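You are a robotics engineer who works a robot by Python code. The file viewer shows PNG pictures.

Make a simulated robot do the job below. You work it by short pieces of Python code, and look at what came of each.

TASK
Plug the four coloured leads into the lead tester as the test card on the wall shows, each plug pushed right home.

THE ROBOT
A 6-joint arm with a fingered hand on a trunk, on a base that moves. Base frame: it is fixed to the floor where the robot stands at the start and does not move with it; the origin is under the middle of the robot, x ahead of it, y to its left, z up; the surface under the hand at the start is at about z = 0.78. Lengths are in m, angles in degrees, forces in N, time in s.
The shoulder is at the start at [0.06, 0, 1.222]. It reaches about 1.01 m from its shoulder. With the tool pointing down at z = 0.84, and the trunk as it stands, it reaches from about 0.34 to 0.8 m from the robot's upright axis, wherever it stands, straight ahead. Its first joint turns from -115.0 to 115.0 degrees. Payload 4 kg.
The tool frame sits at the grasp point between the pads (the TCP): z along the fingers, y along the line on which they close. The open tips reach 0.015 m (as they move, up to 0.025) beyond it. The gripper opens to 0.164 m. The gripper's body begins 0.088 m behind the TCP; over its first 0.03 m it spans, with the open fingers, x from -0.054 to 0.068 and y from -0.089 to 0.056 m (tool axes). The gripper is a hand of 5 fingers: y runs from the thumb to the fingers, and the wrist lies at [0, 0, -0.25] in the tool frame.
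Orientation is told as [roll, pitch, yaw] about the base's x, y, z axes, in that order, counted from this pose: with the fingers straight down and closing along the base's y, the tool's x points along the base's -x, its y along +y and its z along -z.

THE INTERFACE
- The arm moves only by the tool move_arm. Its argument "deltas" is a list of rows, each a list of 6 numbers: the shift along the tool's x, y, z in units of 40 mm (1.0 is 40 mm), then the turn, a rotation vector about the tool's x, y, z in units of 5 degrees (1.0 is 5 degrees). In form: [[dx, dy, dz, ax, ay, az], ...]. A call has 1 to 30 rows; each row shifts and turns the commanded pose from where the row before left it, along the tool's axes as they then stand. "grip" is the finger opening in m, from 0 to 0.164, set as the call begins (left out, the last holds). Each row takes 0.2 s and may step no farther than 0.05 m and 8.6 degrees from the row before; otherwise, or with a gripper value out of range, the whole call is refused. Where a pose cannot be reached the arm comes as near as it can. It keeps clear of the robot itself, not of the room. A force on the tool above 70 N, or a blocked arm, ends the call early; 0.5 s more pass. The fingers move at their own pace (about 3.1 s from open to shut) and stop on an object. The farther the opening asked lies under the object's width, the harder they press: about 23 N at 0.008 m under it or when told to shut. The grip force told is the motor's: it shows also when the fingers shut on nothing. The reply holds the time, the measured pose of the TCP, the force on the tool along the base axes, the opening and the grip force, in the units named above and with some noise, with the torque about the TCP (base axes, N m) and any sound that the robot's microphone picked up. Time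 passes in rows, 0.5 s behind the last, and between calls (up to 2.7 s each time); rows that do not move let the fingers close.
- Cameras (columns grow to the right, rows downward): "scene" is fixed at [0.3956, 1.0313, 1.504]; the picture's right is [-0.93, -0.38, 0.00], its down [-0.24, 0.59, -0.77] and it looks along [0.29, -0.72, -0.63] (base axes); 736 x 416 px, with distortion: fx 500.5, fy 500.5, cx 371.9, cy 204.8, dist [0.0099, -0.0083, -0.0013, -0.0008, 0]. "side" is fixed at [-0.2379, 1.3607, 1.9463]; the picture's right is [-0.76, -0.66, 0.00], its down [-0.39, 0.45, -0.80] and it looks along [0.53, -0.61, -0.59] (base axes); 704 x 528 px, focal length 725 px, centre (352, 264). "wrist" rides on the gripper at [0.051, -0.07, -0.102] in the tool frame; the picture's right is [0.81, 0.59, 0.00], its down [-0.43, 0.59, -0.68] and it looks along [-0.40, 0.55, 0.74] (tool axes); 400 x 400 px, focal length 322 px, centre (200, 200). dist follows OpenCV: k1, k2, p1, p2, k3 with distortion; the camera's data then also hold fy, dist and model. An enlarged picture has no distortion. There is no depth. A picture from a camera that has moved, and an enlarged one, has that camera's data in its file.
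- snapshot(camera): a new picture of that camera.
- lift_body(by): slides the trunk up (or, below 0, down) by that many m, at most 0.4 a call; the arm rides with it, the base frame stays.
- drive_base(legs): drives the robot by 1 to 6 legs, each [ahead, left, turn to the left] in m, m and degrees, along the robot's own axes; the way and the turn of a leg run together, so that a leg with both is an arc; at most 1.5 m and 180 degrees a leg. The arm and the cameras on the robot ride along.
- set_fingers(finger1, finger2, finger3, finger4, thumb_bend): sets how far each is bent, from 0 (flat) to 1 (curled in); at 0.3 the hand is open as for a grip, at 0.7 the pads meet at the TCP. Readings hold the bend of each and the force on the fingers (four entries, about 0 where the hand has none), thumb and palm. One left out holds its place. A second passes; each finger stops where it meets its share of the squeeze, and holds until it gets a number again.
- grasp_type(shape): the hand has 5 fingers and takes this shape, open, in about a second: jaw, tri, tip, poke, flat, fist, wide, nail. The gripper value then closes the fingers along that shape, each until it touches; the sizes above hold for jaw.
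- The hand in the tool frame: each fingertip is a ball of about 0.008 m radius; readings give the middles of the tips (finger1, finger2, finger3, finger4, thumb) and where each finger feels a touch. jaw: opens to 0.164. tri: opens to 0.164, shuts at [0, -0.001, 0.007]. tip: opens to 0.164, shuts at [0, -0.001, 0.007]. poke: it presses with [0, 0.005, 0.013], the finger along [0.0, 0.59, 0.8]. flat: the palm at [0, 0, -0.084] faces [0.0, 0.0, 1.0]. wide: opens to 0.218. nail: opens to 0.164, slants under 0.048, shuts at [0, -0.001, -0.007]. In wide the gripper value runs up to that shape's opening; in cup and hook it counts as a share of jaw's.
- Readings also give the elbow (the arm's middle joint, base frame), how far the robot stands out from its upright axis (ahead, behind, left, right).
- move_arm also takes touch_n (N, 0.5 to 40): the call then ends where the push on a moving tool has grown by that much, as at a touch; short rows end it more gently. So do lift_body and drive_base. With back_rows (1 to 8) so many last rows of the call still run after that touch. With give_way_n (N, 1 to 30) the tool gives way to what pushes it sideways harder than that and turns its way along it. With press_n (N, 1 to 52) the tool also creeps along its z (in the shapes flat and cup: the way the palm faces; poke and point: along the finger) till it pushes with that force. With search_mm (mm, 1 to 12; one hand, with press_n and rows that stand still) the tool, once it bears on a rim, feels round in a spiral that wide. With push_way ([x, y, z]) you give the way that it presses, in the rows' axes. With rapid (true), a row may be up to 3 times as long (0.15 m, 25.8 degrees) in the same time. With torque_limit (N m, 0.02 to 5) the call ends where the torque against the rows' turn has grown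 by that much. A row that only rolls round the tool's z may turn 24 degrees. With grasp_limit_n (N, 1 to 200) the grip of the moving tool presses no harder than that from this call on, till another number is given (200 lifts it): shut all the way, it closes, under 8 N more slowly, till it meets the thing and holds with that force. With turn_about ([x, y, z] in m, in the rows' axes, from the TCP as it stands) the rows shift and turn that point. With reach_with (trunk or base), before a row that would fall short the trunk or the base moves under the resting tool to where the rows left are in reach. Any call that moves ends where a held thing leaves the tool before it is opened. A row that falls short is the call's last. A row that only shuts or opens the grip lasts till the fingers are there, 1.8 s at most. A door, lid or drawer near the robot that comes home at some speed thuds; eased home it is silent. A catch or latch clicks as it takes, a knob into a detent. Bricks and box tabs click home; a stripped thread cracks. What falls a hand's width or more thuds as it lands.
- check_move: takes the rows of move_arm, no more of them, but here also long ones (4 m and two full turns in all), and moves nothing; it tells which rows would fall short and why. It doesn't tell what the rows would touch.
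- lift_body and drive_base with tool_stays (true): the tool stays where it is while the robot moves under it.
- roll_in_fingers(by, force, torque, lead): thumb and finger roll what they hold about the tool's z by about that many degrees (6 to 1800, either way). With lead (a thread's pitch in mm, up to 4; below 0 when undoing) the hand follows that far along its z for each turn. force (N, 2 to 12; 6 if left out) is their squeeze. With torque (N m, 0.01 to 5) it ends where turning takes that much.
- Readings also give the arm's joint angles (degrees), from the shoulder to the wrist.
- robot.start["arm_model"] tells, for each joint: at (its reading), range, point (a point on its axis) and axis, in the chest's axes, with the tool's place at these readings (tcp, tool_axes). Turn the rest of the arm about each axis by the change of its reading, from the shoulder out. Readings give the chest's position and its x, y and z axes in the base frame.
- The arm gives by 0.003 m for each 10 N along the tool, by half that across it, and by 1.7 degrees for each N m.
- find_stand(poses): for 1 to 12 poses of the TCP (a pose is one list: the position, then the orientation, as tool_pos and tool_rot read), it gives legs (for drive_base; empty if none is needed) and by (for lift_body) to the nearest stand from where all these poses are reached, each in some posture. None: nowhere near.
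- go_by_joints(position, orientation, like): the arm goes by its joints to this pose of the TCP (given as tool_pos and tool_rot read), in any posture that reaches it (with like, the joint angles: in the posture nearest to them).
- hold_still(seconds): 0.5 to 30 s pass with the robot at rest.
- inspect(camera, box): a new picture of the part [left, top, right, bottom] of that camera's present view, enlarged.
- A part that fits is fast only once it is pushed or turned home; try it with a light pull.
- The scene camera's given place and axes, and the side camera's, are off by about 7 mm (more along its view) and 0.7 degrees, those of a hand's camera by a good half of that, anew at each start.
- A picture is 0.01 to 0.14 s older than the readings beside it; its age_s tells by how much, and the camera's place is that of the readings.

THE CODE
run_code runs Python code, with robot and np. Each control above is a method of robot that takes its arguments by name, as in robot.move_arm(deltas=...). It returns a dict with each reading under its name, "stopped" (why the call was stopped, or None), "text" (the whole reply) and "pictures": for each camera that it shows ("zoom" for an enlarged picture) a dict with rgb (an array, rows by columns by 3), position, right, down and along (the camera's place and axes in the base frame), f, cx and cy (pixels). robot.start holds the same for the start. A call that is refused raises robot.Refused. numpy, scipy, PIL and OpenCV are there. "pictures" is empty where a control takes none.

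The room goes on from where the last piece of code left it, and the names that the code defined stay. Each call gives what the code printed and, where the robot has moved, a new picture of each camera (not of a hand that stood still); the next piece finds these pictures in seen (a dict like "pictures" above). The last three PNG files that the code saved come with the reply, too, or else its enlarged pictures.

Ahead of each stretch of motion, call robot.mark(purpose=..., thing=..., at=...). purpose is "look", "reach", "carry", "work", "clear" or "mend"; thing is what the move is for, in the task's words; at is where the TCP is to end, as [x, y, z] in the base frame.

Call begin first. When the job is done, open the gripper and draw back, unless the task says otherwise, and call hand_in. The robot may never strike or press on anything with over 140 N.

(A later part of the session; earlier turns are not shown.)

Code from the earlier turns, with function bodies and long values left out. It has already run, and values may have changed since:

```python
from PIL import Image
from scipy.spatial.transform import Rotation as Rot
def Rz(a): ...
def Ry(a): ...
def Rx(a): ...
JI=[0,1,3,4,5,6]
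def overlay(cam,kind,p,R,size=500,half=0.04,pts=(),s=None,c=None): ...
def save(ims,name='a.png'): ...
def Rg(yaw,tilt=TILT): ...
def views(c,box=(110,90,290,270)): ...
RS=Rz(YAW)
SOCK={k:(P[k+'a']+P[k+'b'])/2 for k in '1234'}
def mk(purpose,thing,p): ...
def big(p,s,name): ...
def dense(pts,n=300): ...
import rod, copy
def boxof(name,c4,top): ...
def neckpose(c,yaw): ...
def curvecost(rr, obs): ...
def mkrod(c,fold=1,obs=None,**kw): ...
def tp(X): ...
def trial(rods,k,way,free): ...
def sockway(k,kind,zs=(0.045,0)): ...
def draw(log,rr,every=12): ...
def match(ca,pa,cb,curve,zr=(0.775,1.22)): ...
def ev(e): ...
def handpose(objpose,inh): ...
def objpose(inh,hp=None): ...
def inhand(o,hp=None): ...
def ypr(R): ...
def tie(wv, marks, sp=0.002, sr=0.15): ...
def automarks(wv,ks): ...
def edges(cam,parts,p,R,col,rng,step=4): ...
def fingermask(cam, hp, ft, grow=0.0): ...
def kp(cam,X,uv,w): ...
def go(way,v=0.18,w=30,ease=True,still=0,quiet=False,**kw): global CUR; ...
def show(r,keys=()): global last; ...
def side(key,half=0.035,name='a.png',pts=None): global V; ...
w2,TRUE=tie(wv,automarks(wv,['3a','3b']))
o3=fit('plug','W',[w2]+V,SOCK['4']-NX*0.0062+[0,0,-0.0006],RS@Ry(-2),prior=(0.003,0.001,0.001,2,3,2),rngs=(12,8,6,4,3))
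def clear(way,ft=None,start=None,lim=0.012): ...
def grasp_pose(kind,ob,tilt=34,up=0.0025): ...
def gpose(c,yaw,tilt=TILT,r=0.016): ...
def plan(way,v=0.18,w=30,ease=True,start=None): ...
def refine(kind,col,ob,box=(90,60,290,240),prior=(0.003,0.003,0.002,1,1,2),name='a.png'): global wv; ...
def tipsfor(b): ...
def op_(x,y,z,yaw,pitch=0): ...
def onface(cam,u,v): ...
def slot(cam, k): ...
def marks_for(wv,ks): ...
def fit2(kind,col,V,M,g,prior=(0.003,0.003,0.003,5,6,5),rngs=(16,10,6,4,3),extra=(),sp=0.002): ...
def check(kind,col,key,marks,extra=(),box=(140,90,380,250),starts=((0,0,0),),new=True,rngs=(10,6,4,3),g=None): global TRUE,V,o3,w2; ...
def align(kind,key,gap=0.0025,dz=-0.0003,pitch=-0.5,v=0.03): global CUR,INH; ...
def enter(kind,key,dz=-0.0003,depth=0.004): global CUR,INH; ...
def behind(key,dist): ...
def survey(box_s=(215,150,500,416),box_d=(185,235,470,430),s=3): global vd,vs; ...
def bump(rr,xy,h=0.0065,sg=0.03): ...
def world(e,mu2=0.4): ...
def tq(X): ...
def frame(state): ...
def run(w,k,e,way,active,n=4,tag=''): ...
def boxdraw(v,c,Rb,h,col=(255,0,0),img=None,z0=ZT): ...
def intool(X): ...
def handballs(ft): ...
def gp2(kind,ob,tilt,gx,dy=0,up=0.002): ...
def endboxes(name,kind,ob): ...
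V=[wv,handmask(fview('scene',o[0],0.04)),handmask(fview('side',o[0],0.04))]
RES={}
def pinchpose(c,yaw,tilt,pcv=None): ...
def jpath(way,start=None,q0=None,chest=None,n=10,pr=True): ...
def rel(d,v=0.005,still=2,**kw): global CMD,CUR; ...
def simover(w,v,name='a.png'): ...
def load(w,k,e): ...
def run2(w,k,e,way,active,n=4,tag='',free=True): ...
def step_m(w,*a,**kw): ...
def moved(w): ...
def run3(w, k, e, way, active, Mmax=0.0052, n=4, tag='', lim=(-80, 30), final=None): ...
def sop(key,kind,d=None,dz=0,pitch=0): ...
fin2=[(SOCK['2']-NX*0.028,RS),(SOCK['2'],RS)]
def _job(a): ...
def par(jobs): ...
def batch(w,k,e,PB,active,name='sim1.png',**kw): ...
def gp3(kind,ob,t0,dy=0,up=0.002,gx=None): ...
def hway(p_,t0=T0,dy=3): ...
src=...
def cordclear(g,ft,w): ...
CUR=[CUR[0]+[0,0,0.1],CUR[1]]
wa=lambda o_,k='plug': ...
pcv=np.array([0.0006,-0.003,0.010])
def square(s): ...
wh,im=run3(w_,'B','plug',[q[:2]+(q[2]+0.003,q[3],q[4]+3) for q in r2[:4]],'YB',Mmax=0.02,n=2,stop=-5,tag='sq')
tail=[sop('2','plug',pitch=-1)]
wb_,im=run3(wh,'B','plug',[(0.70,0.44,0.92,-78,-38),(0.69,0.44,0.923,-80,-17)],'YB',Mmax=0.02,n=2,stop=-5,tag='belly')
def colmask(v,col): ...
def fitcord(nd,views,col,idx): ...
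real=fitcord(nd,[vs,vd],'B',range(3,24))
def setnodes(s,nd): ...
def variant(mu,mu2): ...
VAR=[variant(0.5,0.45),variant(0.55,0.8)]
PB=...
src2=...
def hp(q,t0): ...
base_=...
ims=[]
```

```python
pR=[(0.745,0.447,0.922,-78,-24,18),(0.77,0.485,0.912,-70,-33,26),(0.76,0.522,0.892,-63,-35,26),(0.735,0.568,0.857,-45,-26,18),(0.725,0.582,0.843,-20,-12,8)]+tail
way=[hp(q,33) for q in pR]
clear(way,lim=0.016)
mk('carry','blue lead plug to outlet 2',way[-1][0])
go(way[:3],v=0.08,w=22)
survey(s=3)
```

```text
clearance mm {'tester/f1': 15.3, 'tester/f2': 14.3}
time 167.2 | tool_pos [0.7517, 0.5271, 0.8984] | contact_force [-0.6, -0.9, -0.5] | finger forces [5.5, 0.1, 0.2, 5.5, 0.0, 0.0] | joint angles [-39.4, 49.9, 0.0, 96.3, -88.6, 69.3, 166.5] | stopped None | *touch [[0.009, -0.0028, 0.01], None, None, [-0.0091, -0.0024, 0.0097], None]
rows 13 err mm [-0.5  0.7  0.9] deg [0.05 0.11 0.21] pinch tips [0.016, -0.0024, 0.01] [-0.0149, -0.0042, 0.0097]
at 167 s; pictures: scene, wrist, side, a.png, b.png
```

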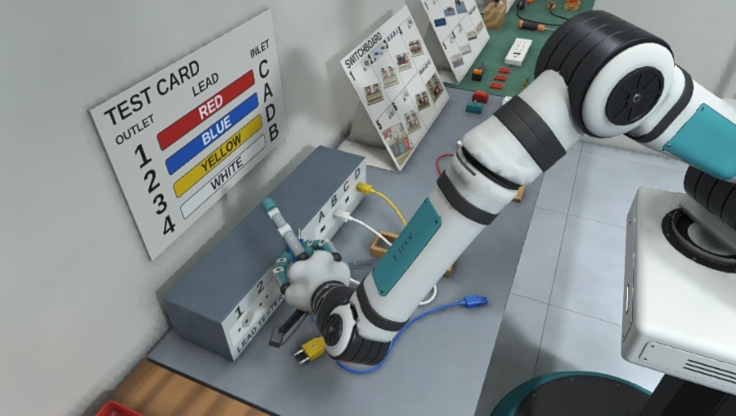

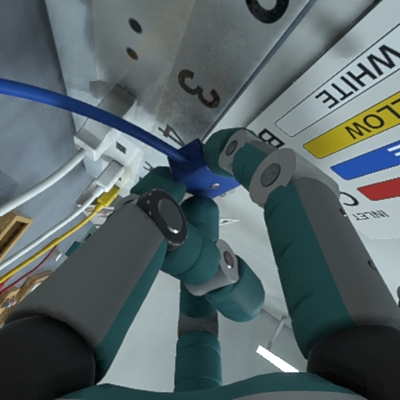

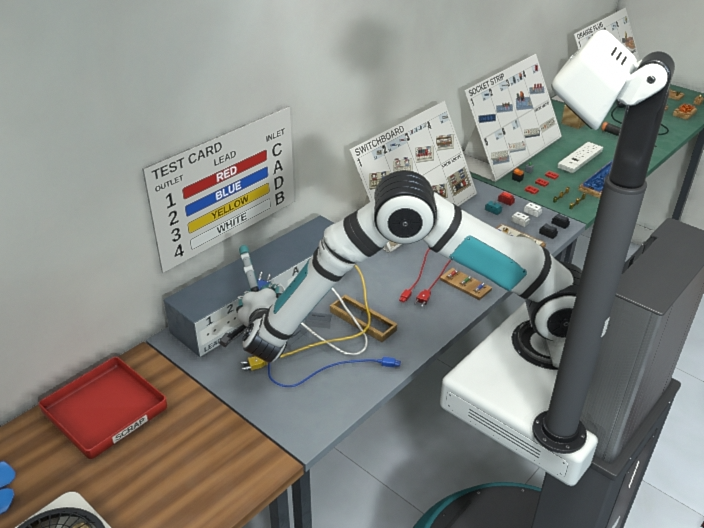

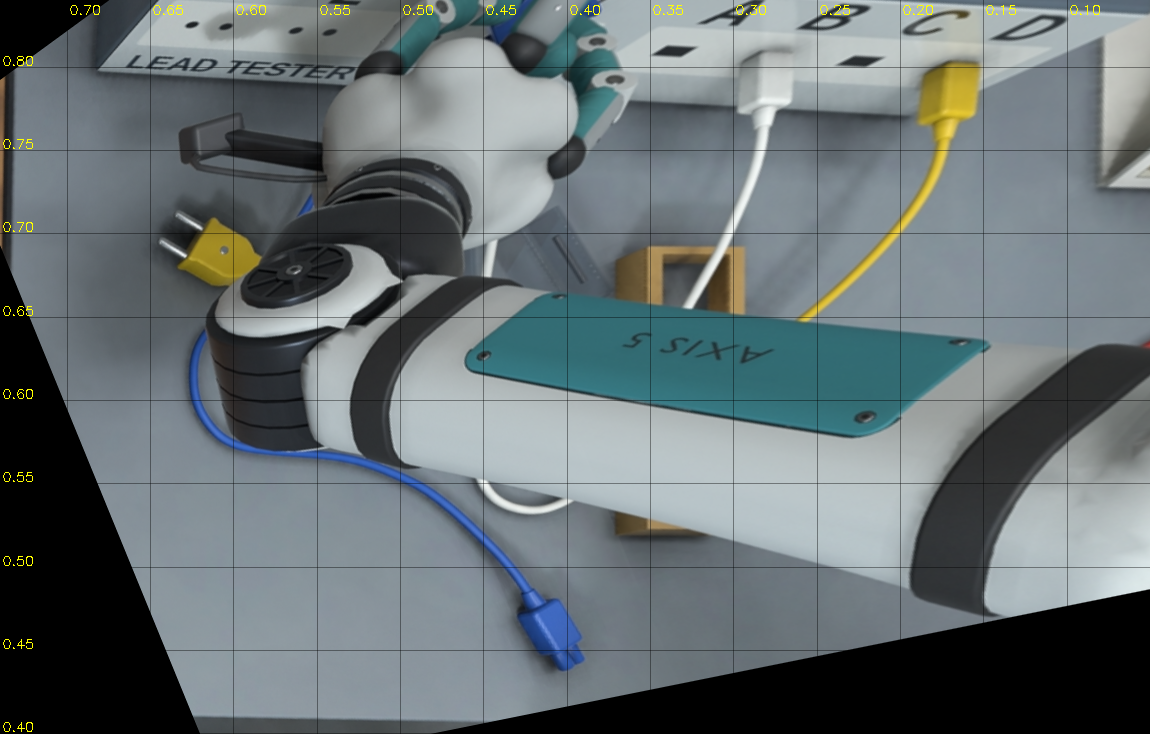

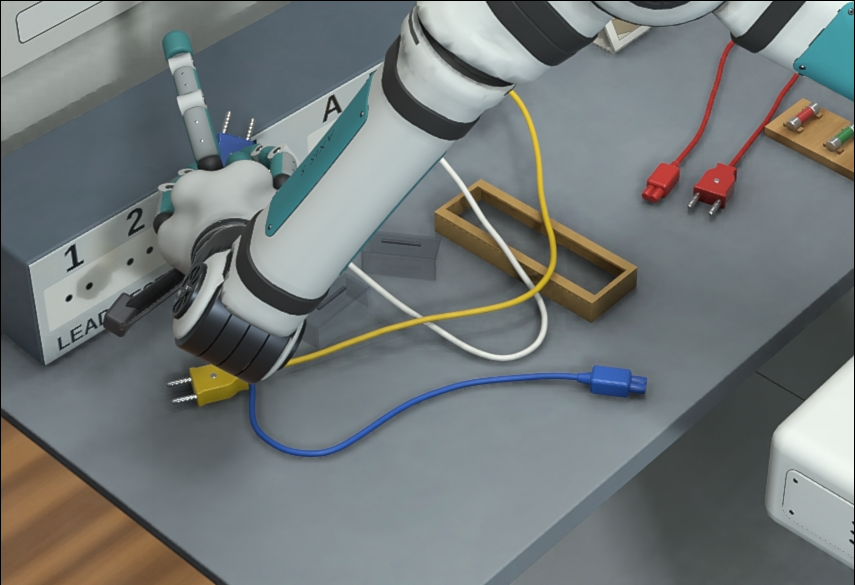

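```python
way=[hp(q,33) for q in pR[3:5]]+[hp(sop('2','plug',0.032,0.003,-1),34)]
clear(way,lim=0.016)
go(way,v=0.06,w=22)
Ih=(pcv+Rg(0,35).T@np.array([0.034,-0.0005,-0.003]),Rg(0,35).T)
INH=Ih
check('plug','B','2',['1a','1b'],starts=[(0,0,0),(0,-5,0),(0,5,0)])
```

```text
clearance mm {}
time 171.1 | tool_pos [0.7259, 0.5868, 0.8463] | contact_force [1.0, -0.2, -0.1] | finger forces [5.5, 0.1, 0.2, 5.3, 0.0, 0.0] | joint angles [-31.1, 36.5, 0.0, 106.6, -70.7, 19.7, 98.7] | stopped None | *touch [[0.0091, -0.0022, 0.0104], None, None, [-0.0093, -0.003, 0.0094], None]
rows 18 err mm [ 0.4 -1.8 -0.4] deg [0.01 0.2  0.12] pinch tips [0.016, -0.0024, 0.01] [-0.0149, -0.0042, 0.0097]
cam-based tool pos [0.7253 0.5873 0.8475] reading [0.7259, 0.5868, 0.8463] CUR [0.7255 0.5886 0.8467]
(0, 0, 0) tip rel mm [-11.1  -0.4   0.1] [ 0.4 -5.3  1.7] inl 155 [55, 99, 62] hand [-1.5  0.8 -2.5]
(0, -5, 0) tip rel mm [-11.1  -0.4   0.1] [ 0.4 -5.3  1.7] inl 159 [56, 99, 62] hand [-1.5  0.8 -2.5]
(0, 5, 0) tip rel mm [-9.9  1.3 -5.2] [2.2 0.1 2.6] inl 73 [46, 63, 43] hand [-0.5  0.8 -2.8]
at 171 s; pictures: scene, wrist, side, a.png
```

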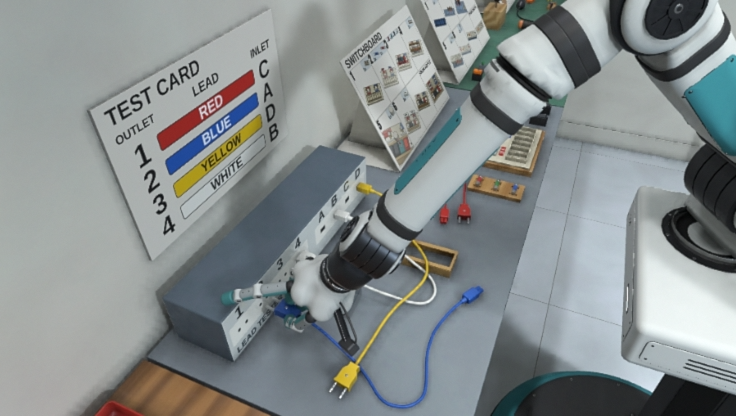

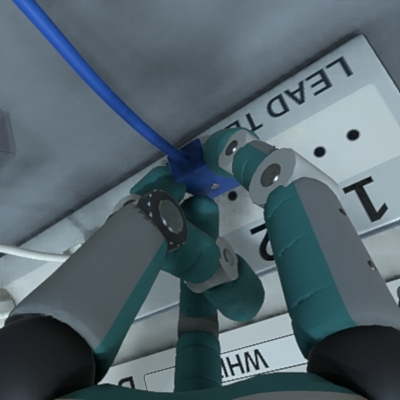

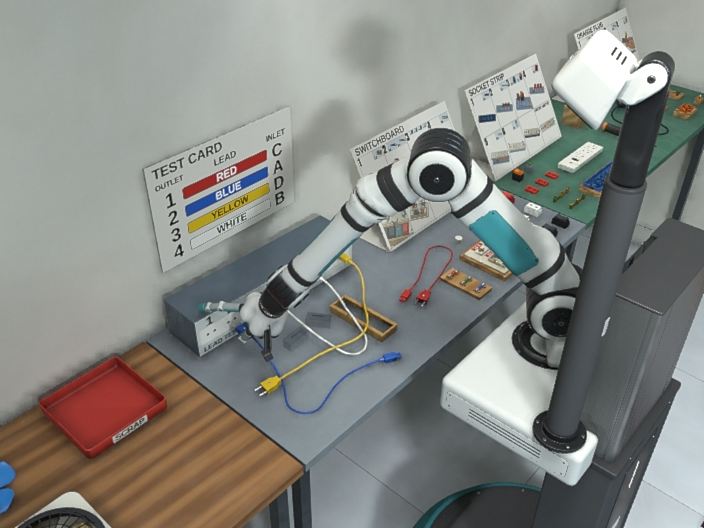

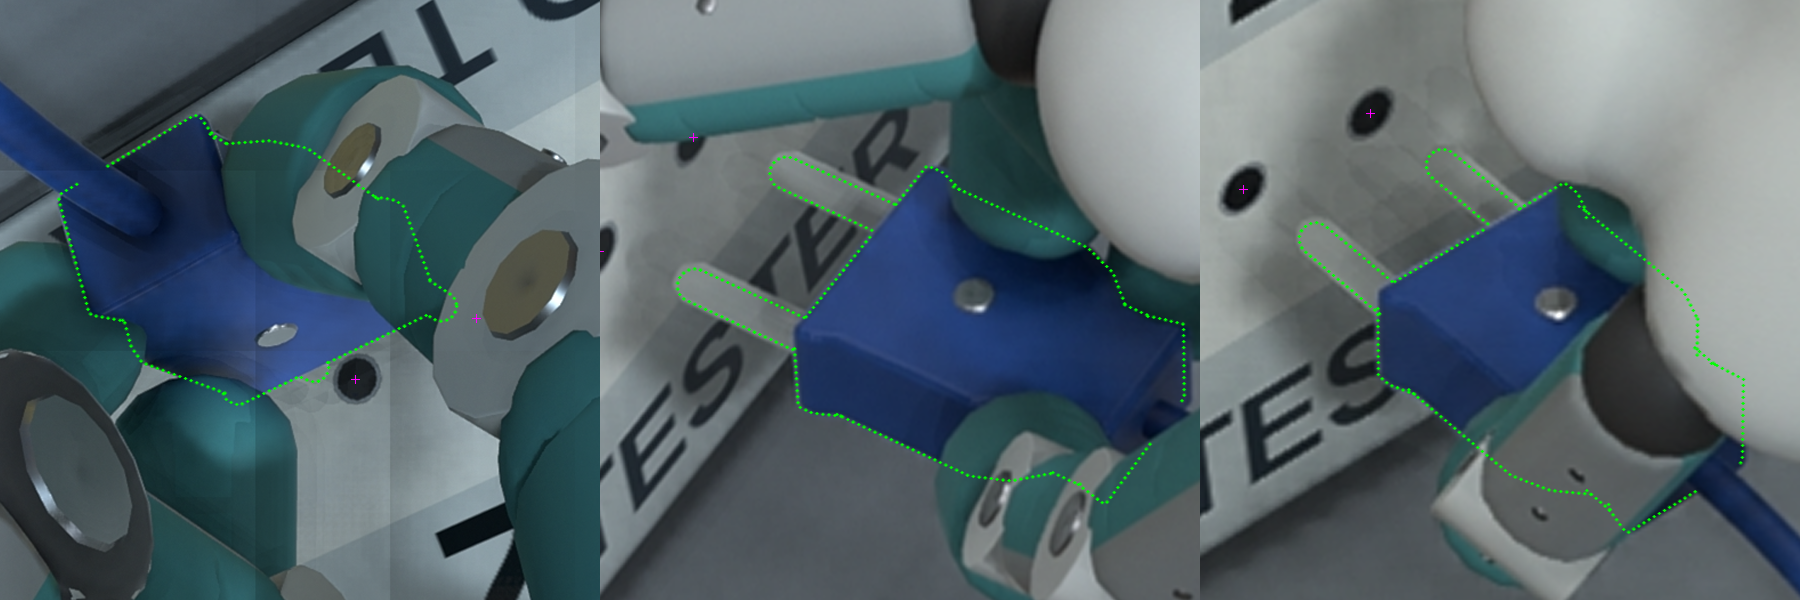

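```python
mk('work','blue lead plug into outlet 2',handpose((SOCK['2'],RS),inhand(o3,TRUE))[0])
align('plug','2',pitch=-0.7)
check('plug','B','2',['1a','1b'])
```

```text
clearance mm {'tester/f3': -4.3}
time 172.6 | tool_pos [0.7357, 0.5901, 0.851] | contact_force [-0.3, -0.1, 0.1] | finger forces [5.6, 0.0, 0.3, 5.4, 0.0, 0.0] | joint angles [-30.4, 37.8, 0.0, 101.2, -49.7, 23.3, 76.7] | stopped None | *touch [[0.0095, -0.0032, 0.0101], None, None, [-0.0088, -0.003, 0.0101], None]
rows 5 err mm [ 1.9 -0.1  2.7] deg [ 0.23  0.01 -0.19] pinch tips [0.016, -0.0024, 0.01] [-0.0149, -0.0042, 0.0097]
cam-based tool pos [0.735  0.5888 0.8499] reading [0.7357, 0.5901, 0.851] CUR [0.7338 0.5902 0.8483]
(0, 0, 0) tip rel mm [-2.6  0.1 -0. ] [-0.2 -0.9  0. ] inl 147 [57, 90, 64] hand [ 0.   0.2 -0. ]
at 173 s; pictures: scene, wrist, side, a.png
```

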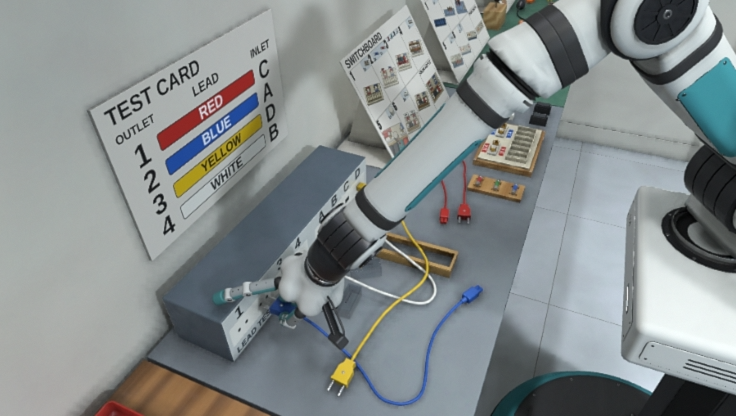

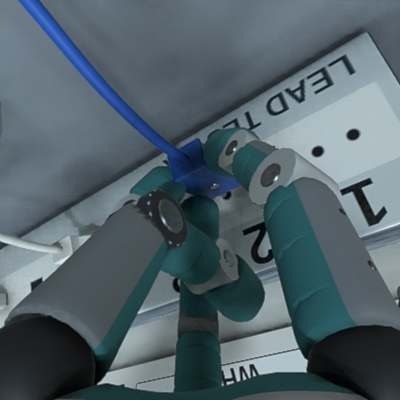

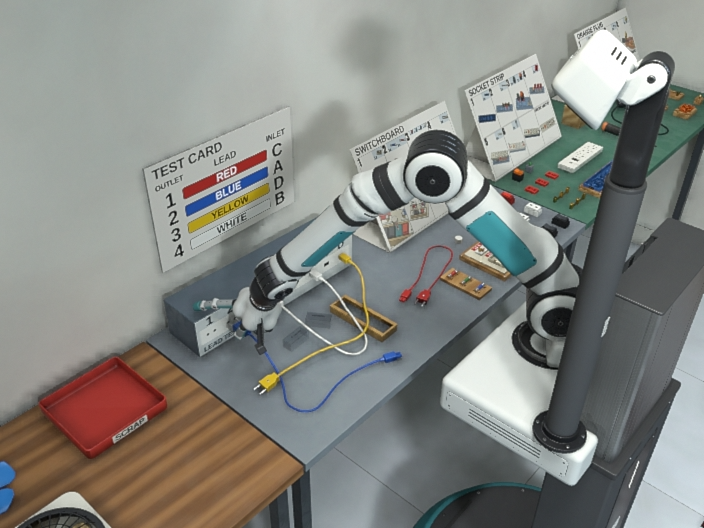

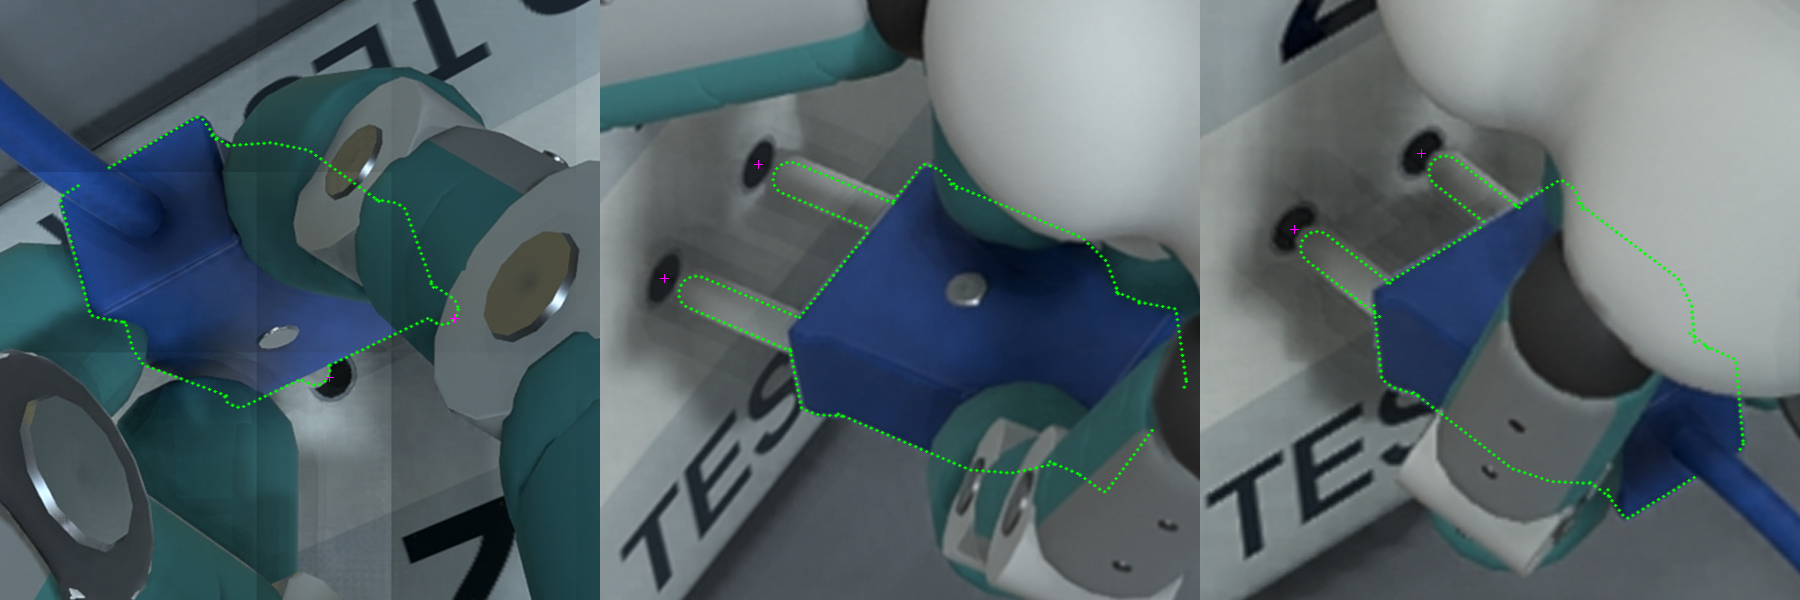

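```python
r=enter('plug','2',depth=0.0115,dz=-0.0001)
CMD=[CUR[0].copy(),CUR[1]]
side('2')
```

```text
time 174.8 | tool_pos [0.7459, 0.587, 0.8503] | contact_force [-1.4, 1.6, 1.0] | finger forces [6.6, 0.1, 0.1, 5.3, 0.0, 0.0] | joint angles [-29.7, 38.8, 0.0, 99.6, -48.1, 23.3, 74.4] | stopped stopped in row 8: the force on the tool changed by as much as was asked; the commanded pose now lies on the row's line, as far along as the tool got | *touch [[0.0083, -0.0031, 0.0112], None, None, [-0.0096, -0.0046, 0.0107], None]
rows 8 err mm [-2.  -2.5  2.1] deg [ 0.24  0.02 -0.07] pinch tips [0.0149, -0.0054, 0.0089] [-0.0151, -0.0047, 0.0101]
cam-based tool pos [0.7449 0.5874 0.8525] reading [0.7459, 0.587, 0.8503] CUR [0.744  0.5873 0.8476]
at 175 s; pictures: scene, wrist, side, a.png, b.png
```

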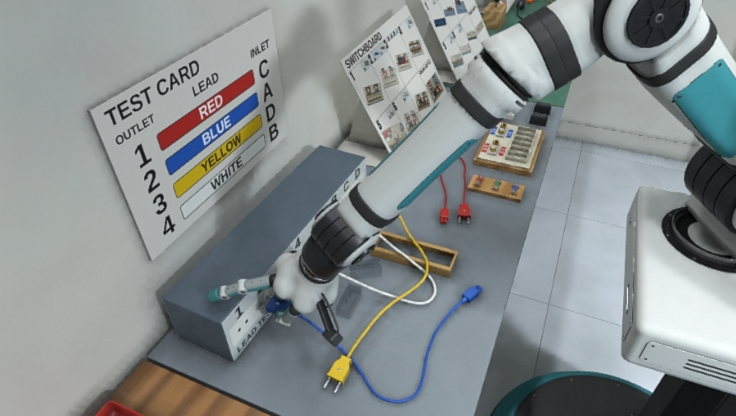

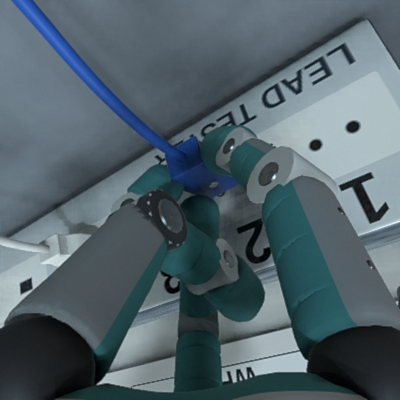

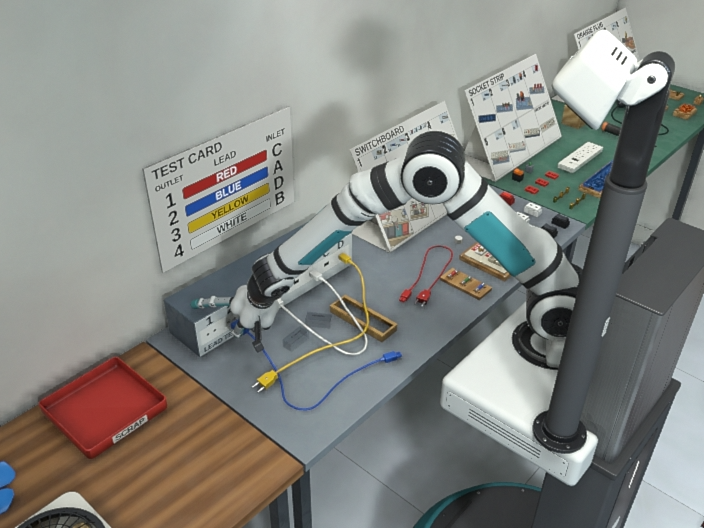

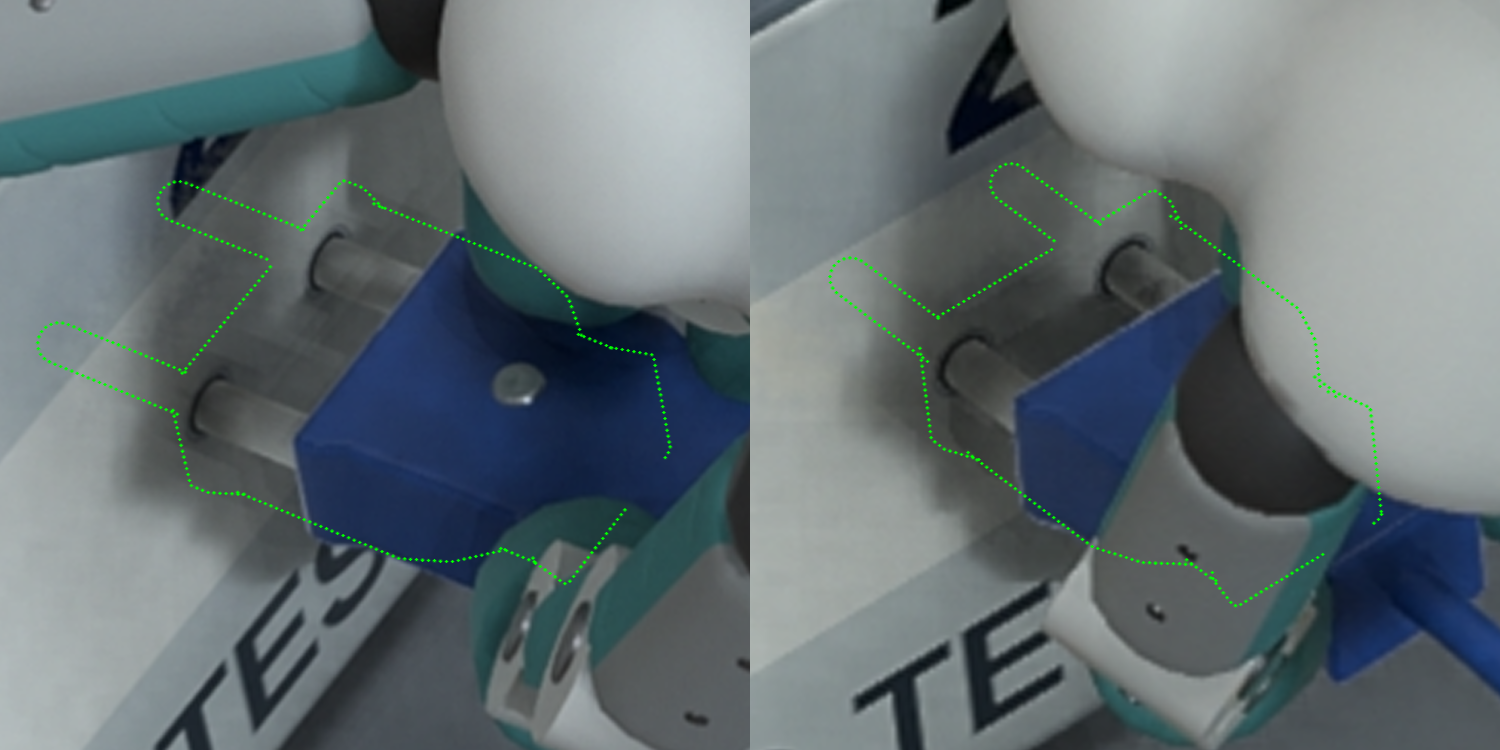

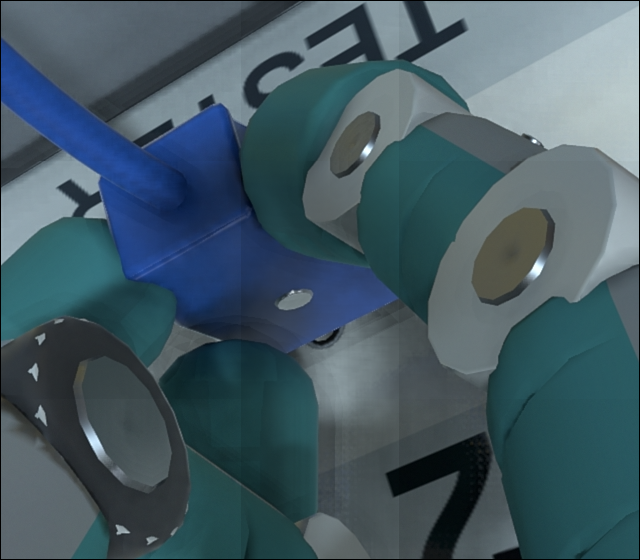

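```python
r=rel([0.019,0.0007,0.0008],v=0.012,touch_n=24)
side('2')
```

```text
time 177.1 | tool_pos [0.7575, 0.5876, 0.8537] | contact_force [-14.5, 1.4, 4.0] | finger forces [10.5, 0.0, 0.1, 9.6, 0.1, 0.0] | joint angles [-29.0, 40.2, 0.0, 96.4, -44.0, 24.5, 69.5] | stopped None | *mean force [-14.5, 1.07, 3.78] | *touch [[0.0088, -0.0078, 0.0108], None, None, [-0.0113, -0.0071, 0.0126], None]
rows 10 err mm [-5.5  0.7  5.3] deg [ 0.06  0.43 -0.09] pinch tips [0.0131, -0.0101, 0.01] [-0.0158, -0.0086, 0.0115]
[] F socket axes [-14.5   0.3   3.8]
cam-based tool pos [0.7587 0.5877 0.8531] reading [0.7575, 0.5876, 0.8537] CUR [0.763  0.5869 0.8484]
at 177 s; pictures: scene, wrist, side, a.png, b.png
```

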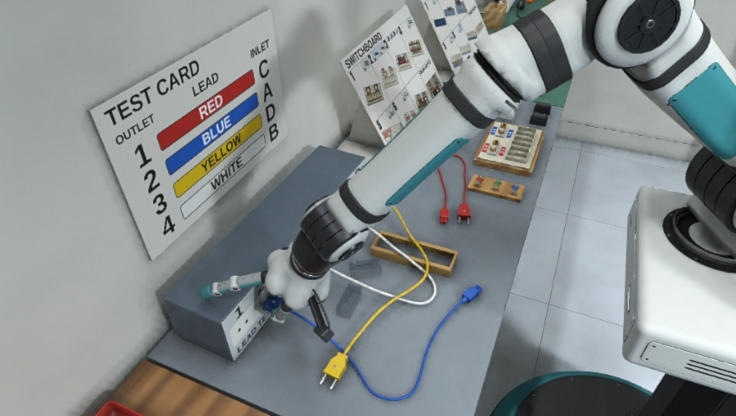

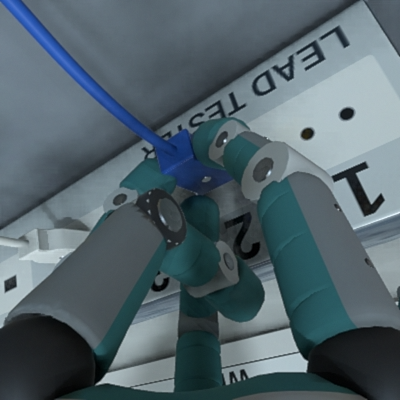

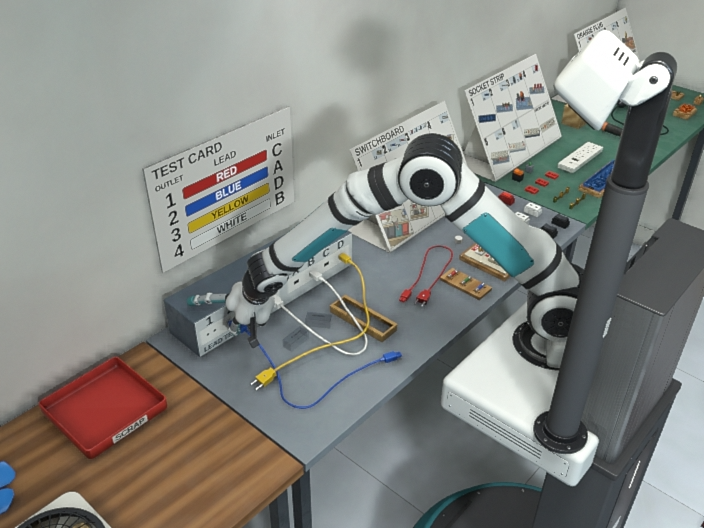

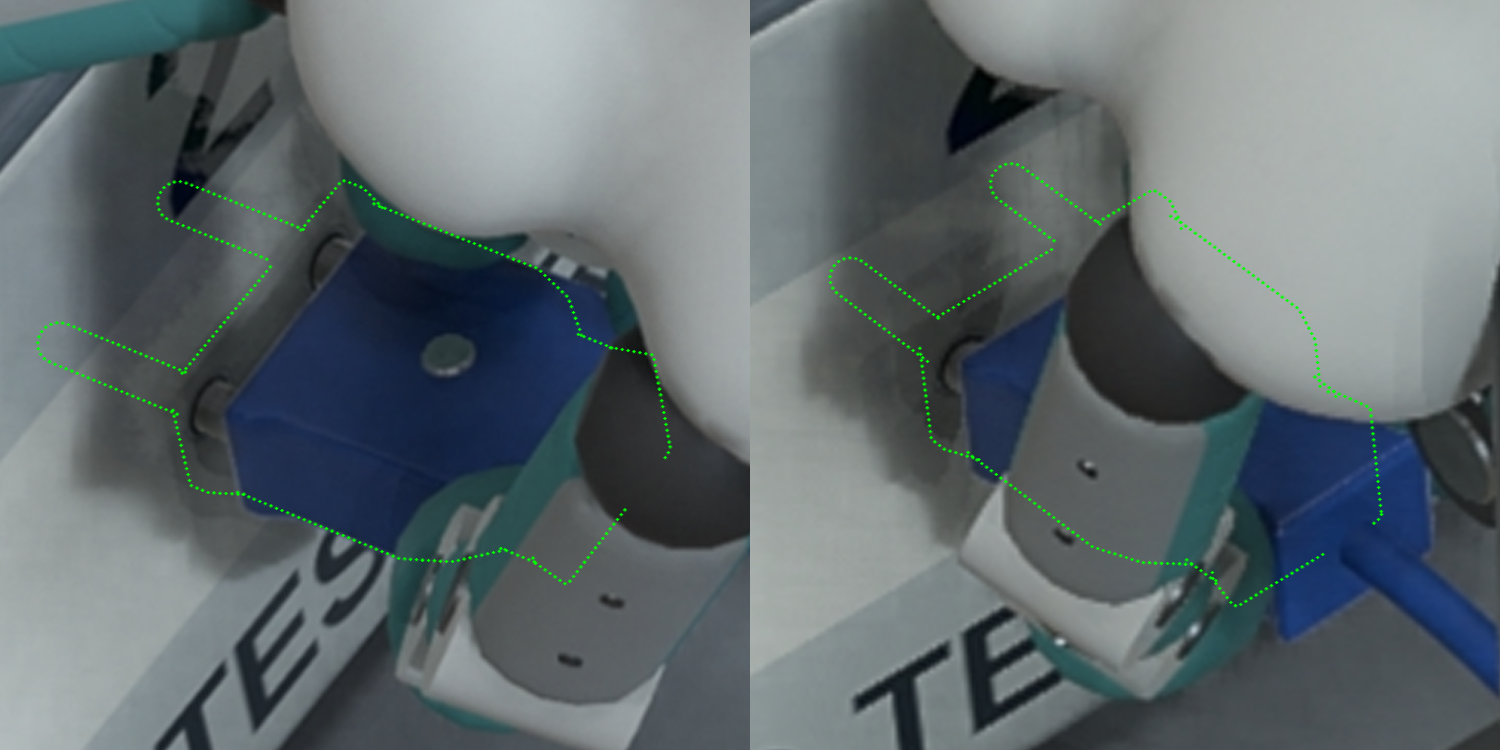

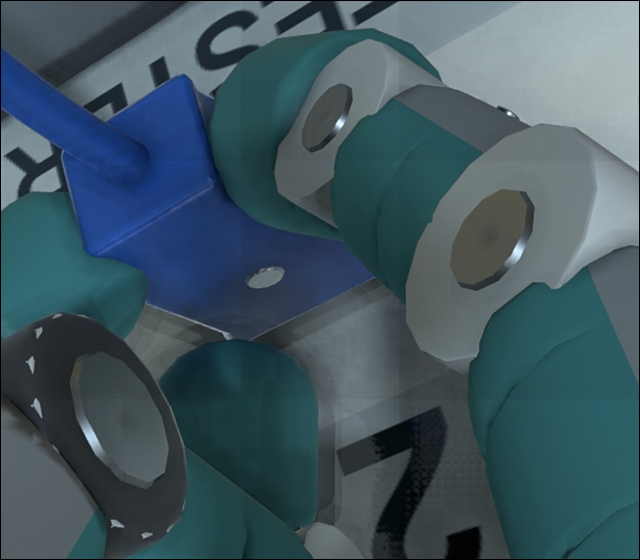

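```python
r=rel([0.006,0,0.0022],v=0.008,touch_n=14)
side('2')
```

```text
time 178.8 | tool_pos [0.764, 0.588, 0.8542] | contact_force [-15.9, 1.7, 2.1] | finger forces [10.3, 0.0, 1.7, 8.7, 0.0, 0.1] | joint angles [-28.6, 40.7, 0.0, 95.2, -42.8, 24.9, 68.0] | stopped None | *mean force [-15.7, 1.48, 2.63] | *touch [[0.0087, -0.0094, 0.0107], None, [-0.0202, 0.0351, -0.004], [-0.0117, -0.0093, 0.012], None] | *heard snap
rows 6 err mm [-5.   1.4  3.6] deg [ 0.06  0.43 -0.19] pinch tips [0.0138, -0.0106, 0.0105] [-0.0165, -0.011, 0.011]
['heard: snap'] F socket axes [-15.8   0.6   2.6]
cam-based tool pos [0.7643 0.5872 0.8547] reading [0.764, 0.588, 0.8542] CUR [0.769  0.5866 0.8506]
at 179 s; pictures: scene, wrist, side, a.png, b.png
```

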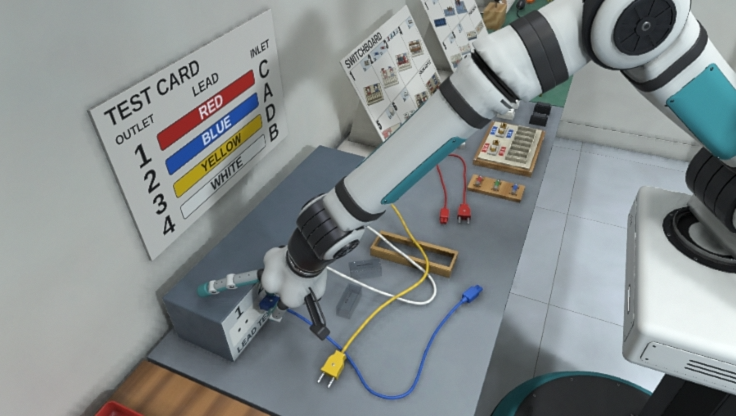

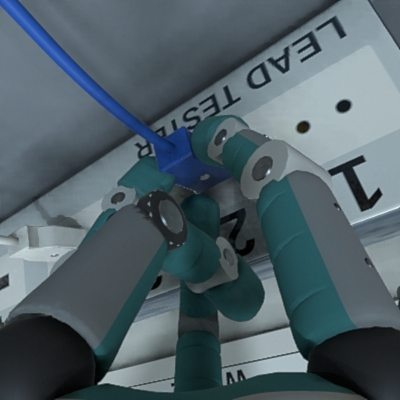

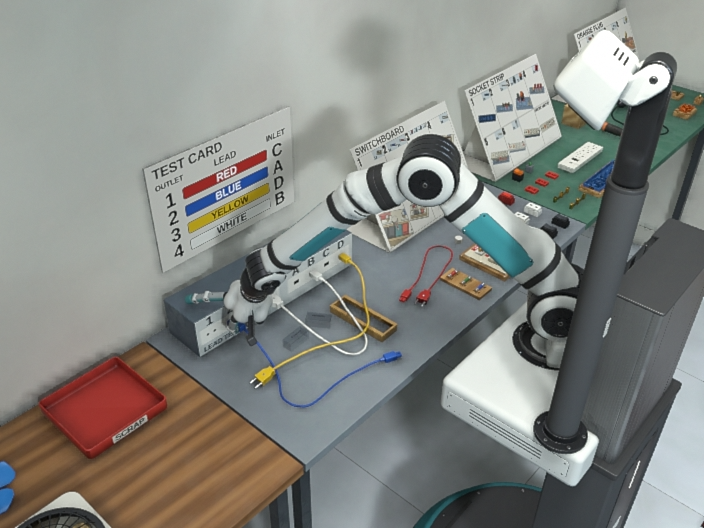

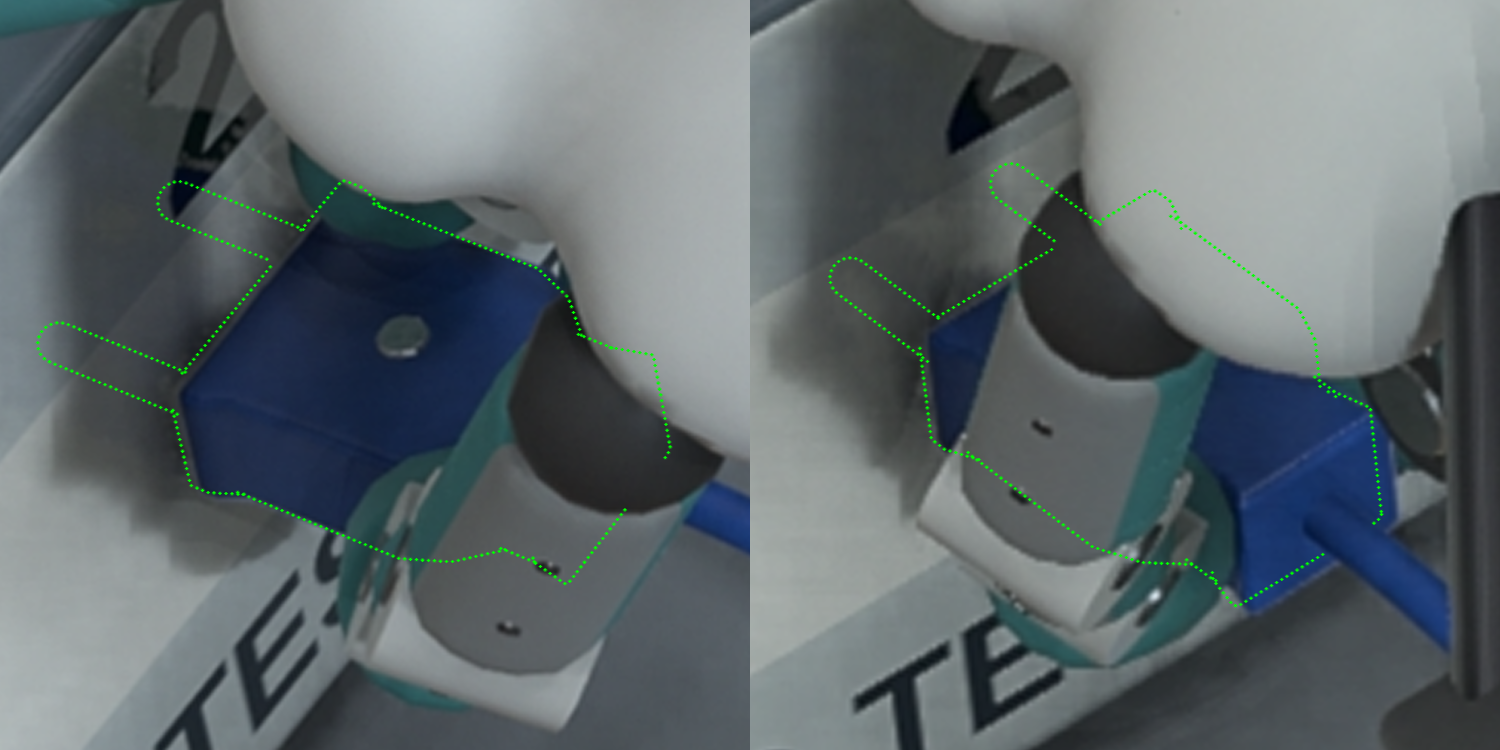

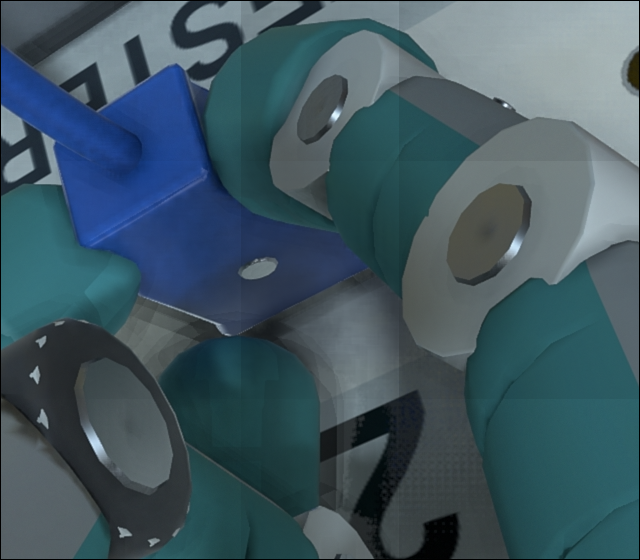

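```python
Vprev=V
r=rel([0.0028,0,0.0012],v=0.008)
side('2')
c=SOCK['2']+RS@[0,0.012,0]
save([np.concatenate([overlay(vv,'plug',SOCK['2'],RS,size=500,half=0.012,c=c) for vv in VV],1) for VV in (Vprev,V)][:1],'b.png')
save([np.concatenate([overlay(vv,'plug',SOCK['2'],RS,size=500,half=0.012,c=c) for vv in VV],1) for VV in (Vprev,V)][1:],'c.png')
```

```text
time 179.9 | tool_pos [0.7647, 0.5876, 0.8553] | contact_force [-18.5, 2.8, 2.3] | finger forces [11.3, 0.0, 3.4, 9.3, 0.0, 0.1] | joint angles [-28.5, 40.8, 0.0, 95.0, -42.4, 24.9, 67.5] | stopped None | *mean force [-18.96, 2.73, 2.33] | *touch [[0.0093, -0.0089, 0.0113], None, [-0.0196, 0.0353, -0.0038], [-0.0112, -0.0086, 0.0117], None]
rows 4 err mm [-7.1  1.1  3.5] deg [ 0.06  0.43 -0.19] pinch tips [0.0138, -0.0106, 0.0105] [-0.0165, -0.011, 0.011]
[] F socket axes [-19.1   1.7   2.3]
cam-based tool pos [0.7638 0.5868 0.8556] reading [0.7647, 0.5876, 0.8553] CUR [0.7718 0.5865 0.8518]
at 180 s; pictures: scene, wrist, side, a.png, b.png, c.png
```

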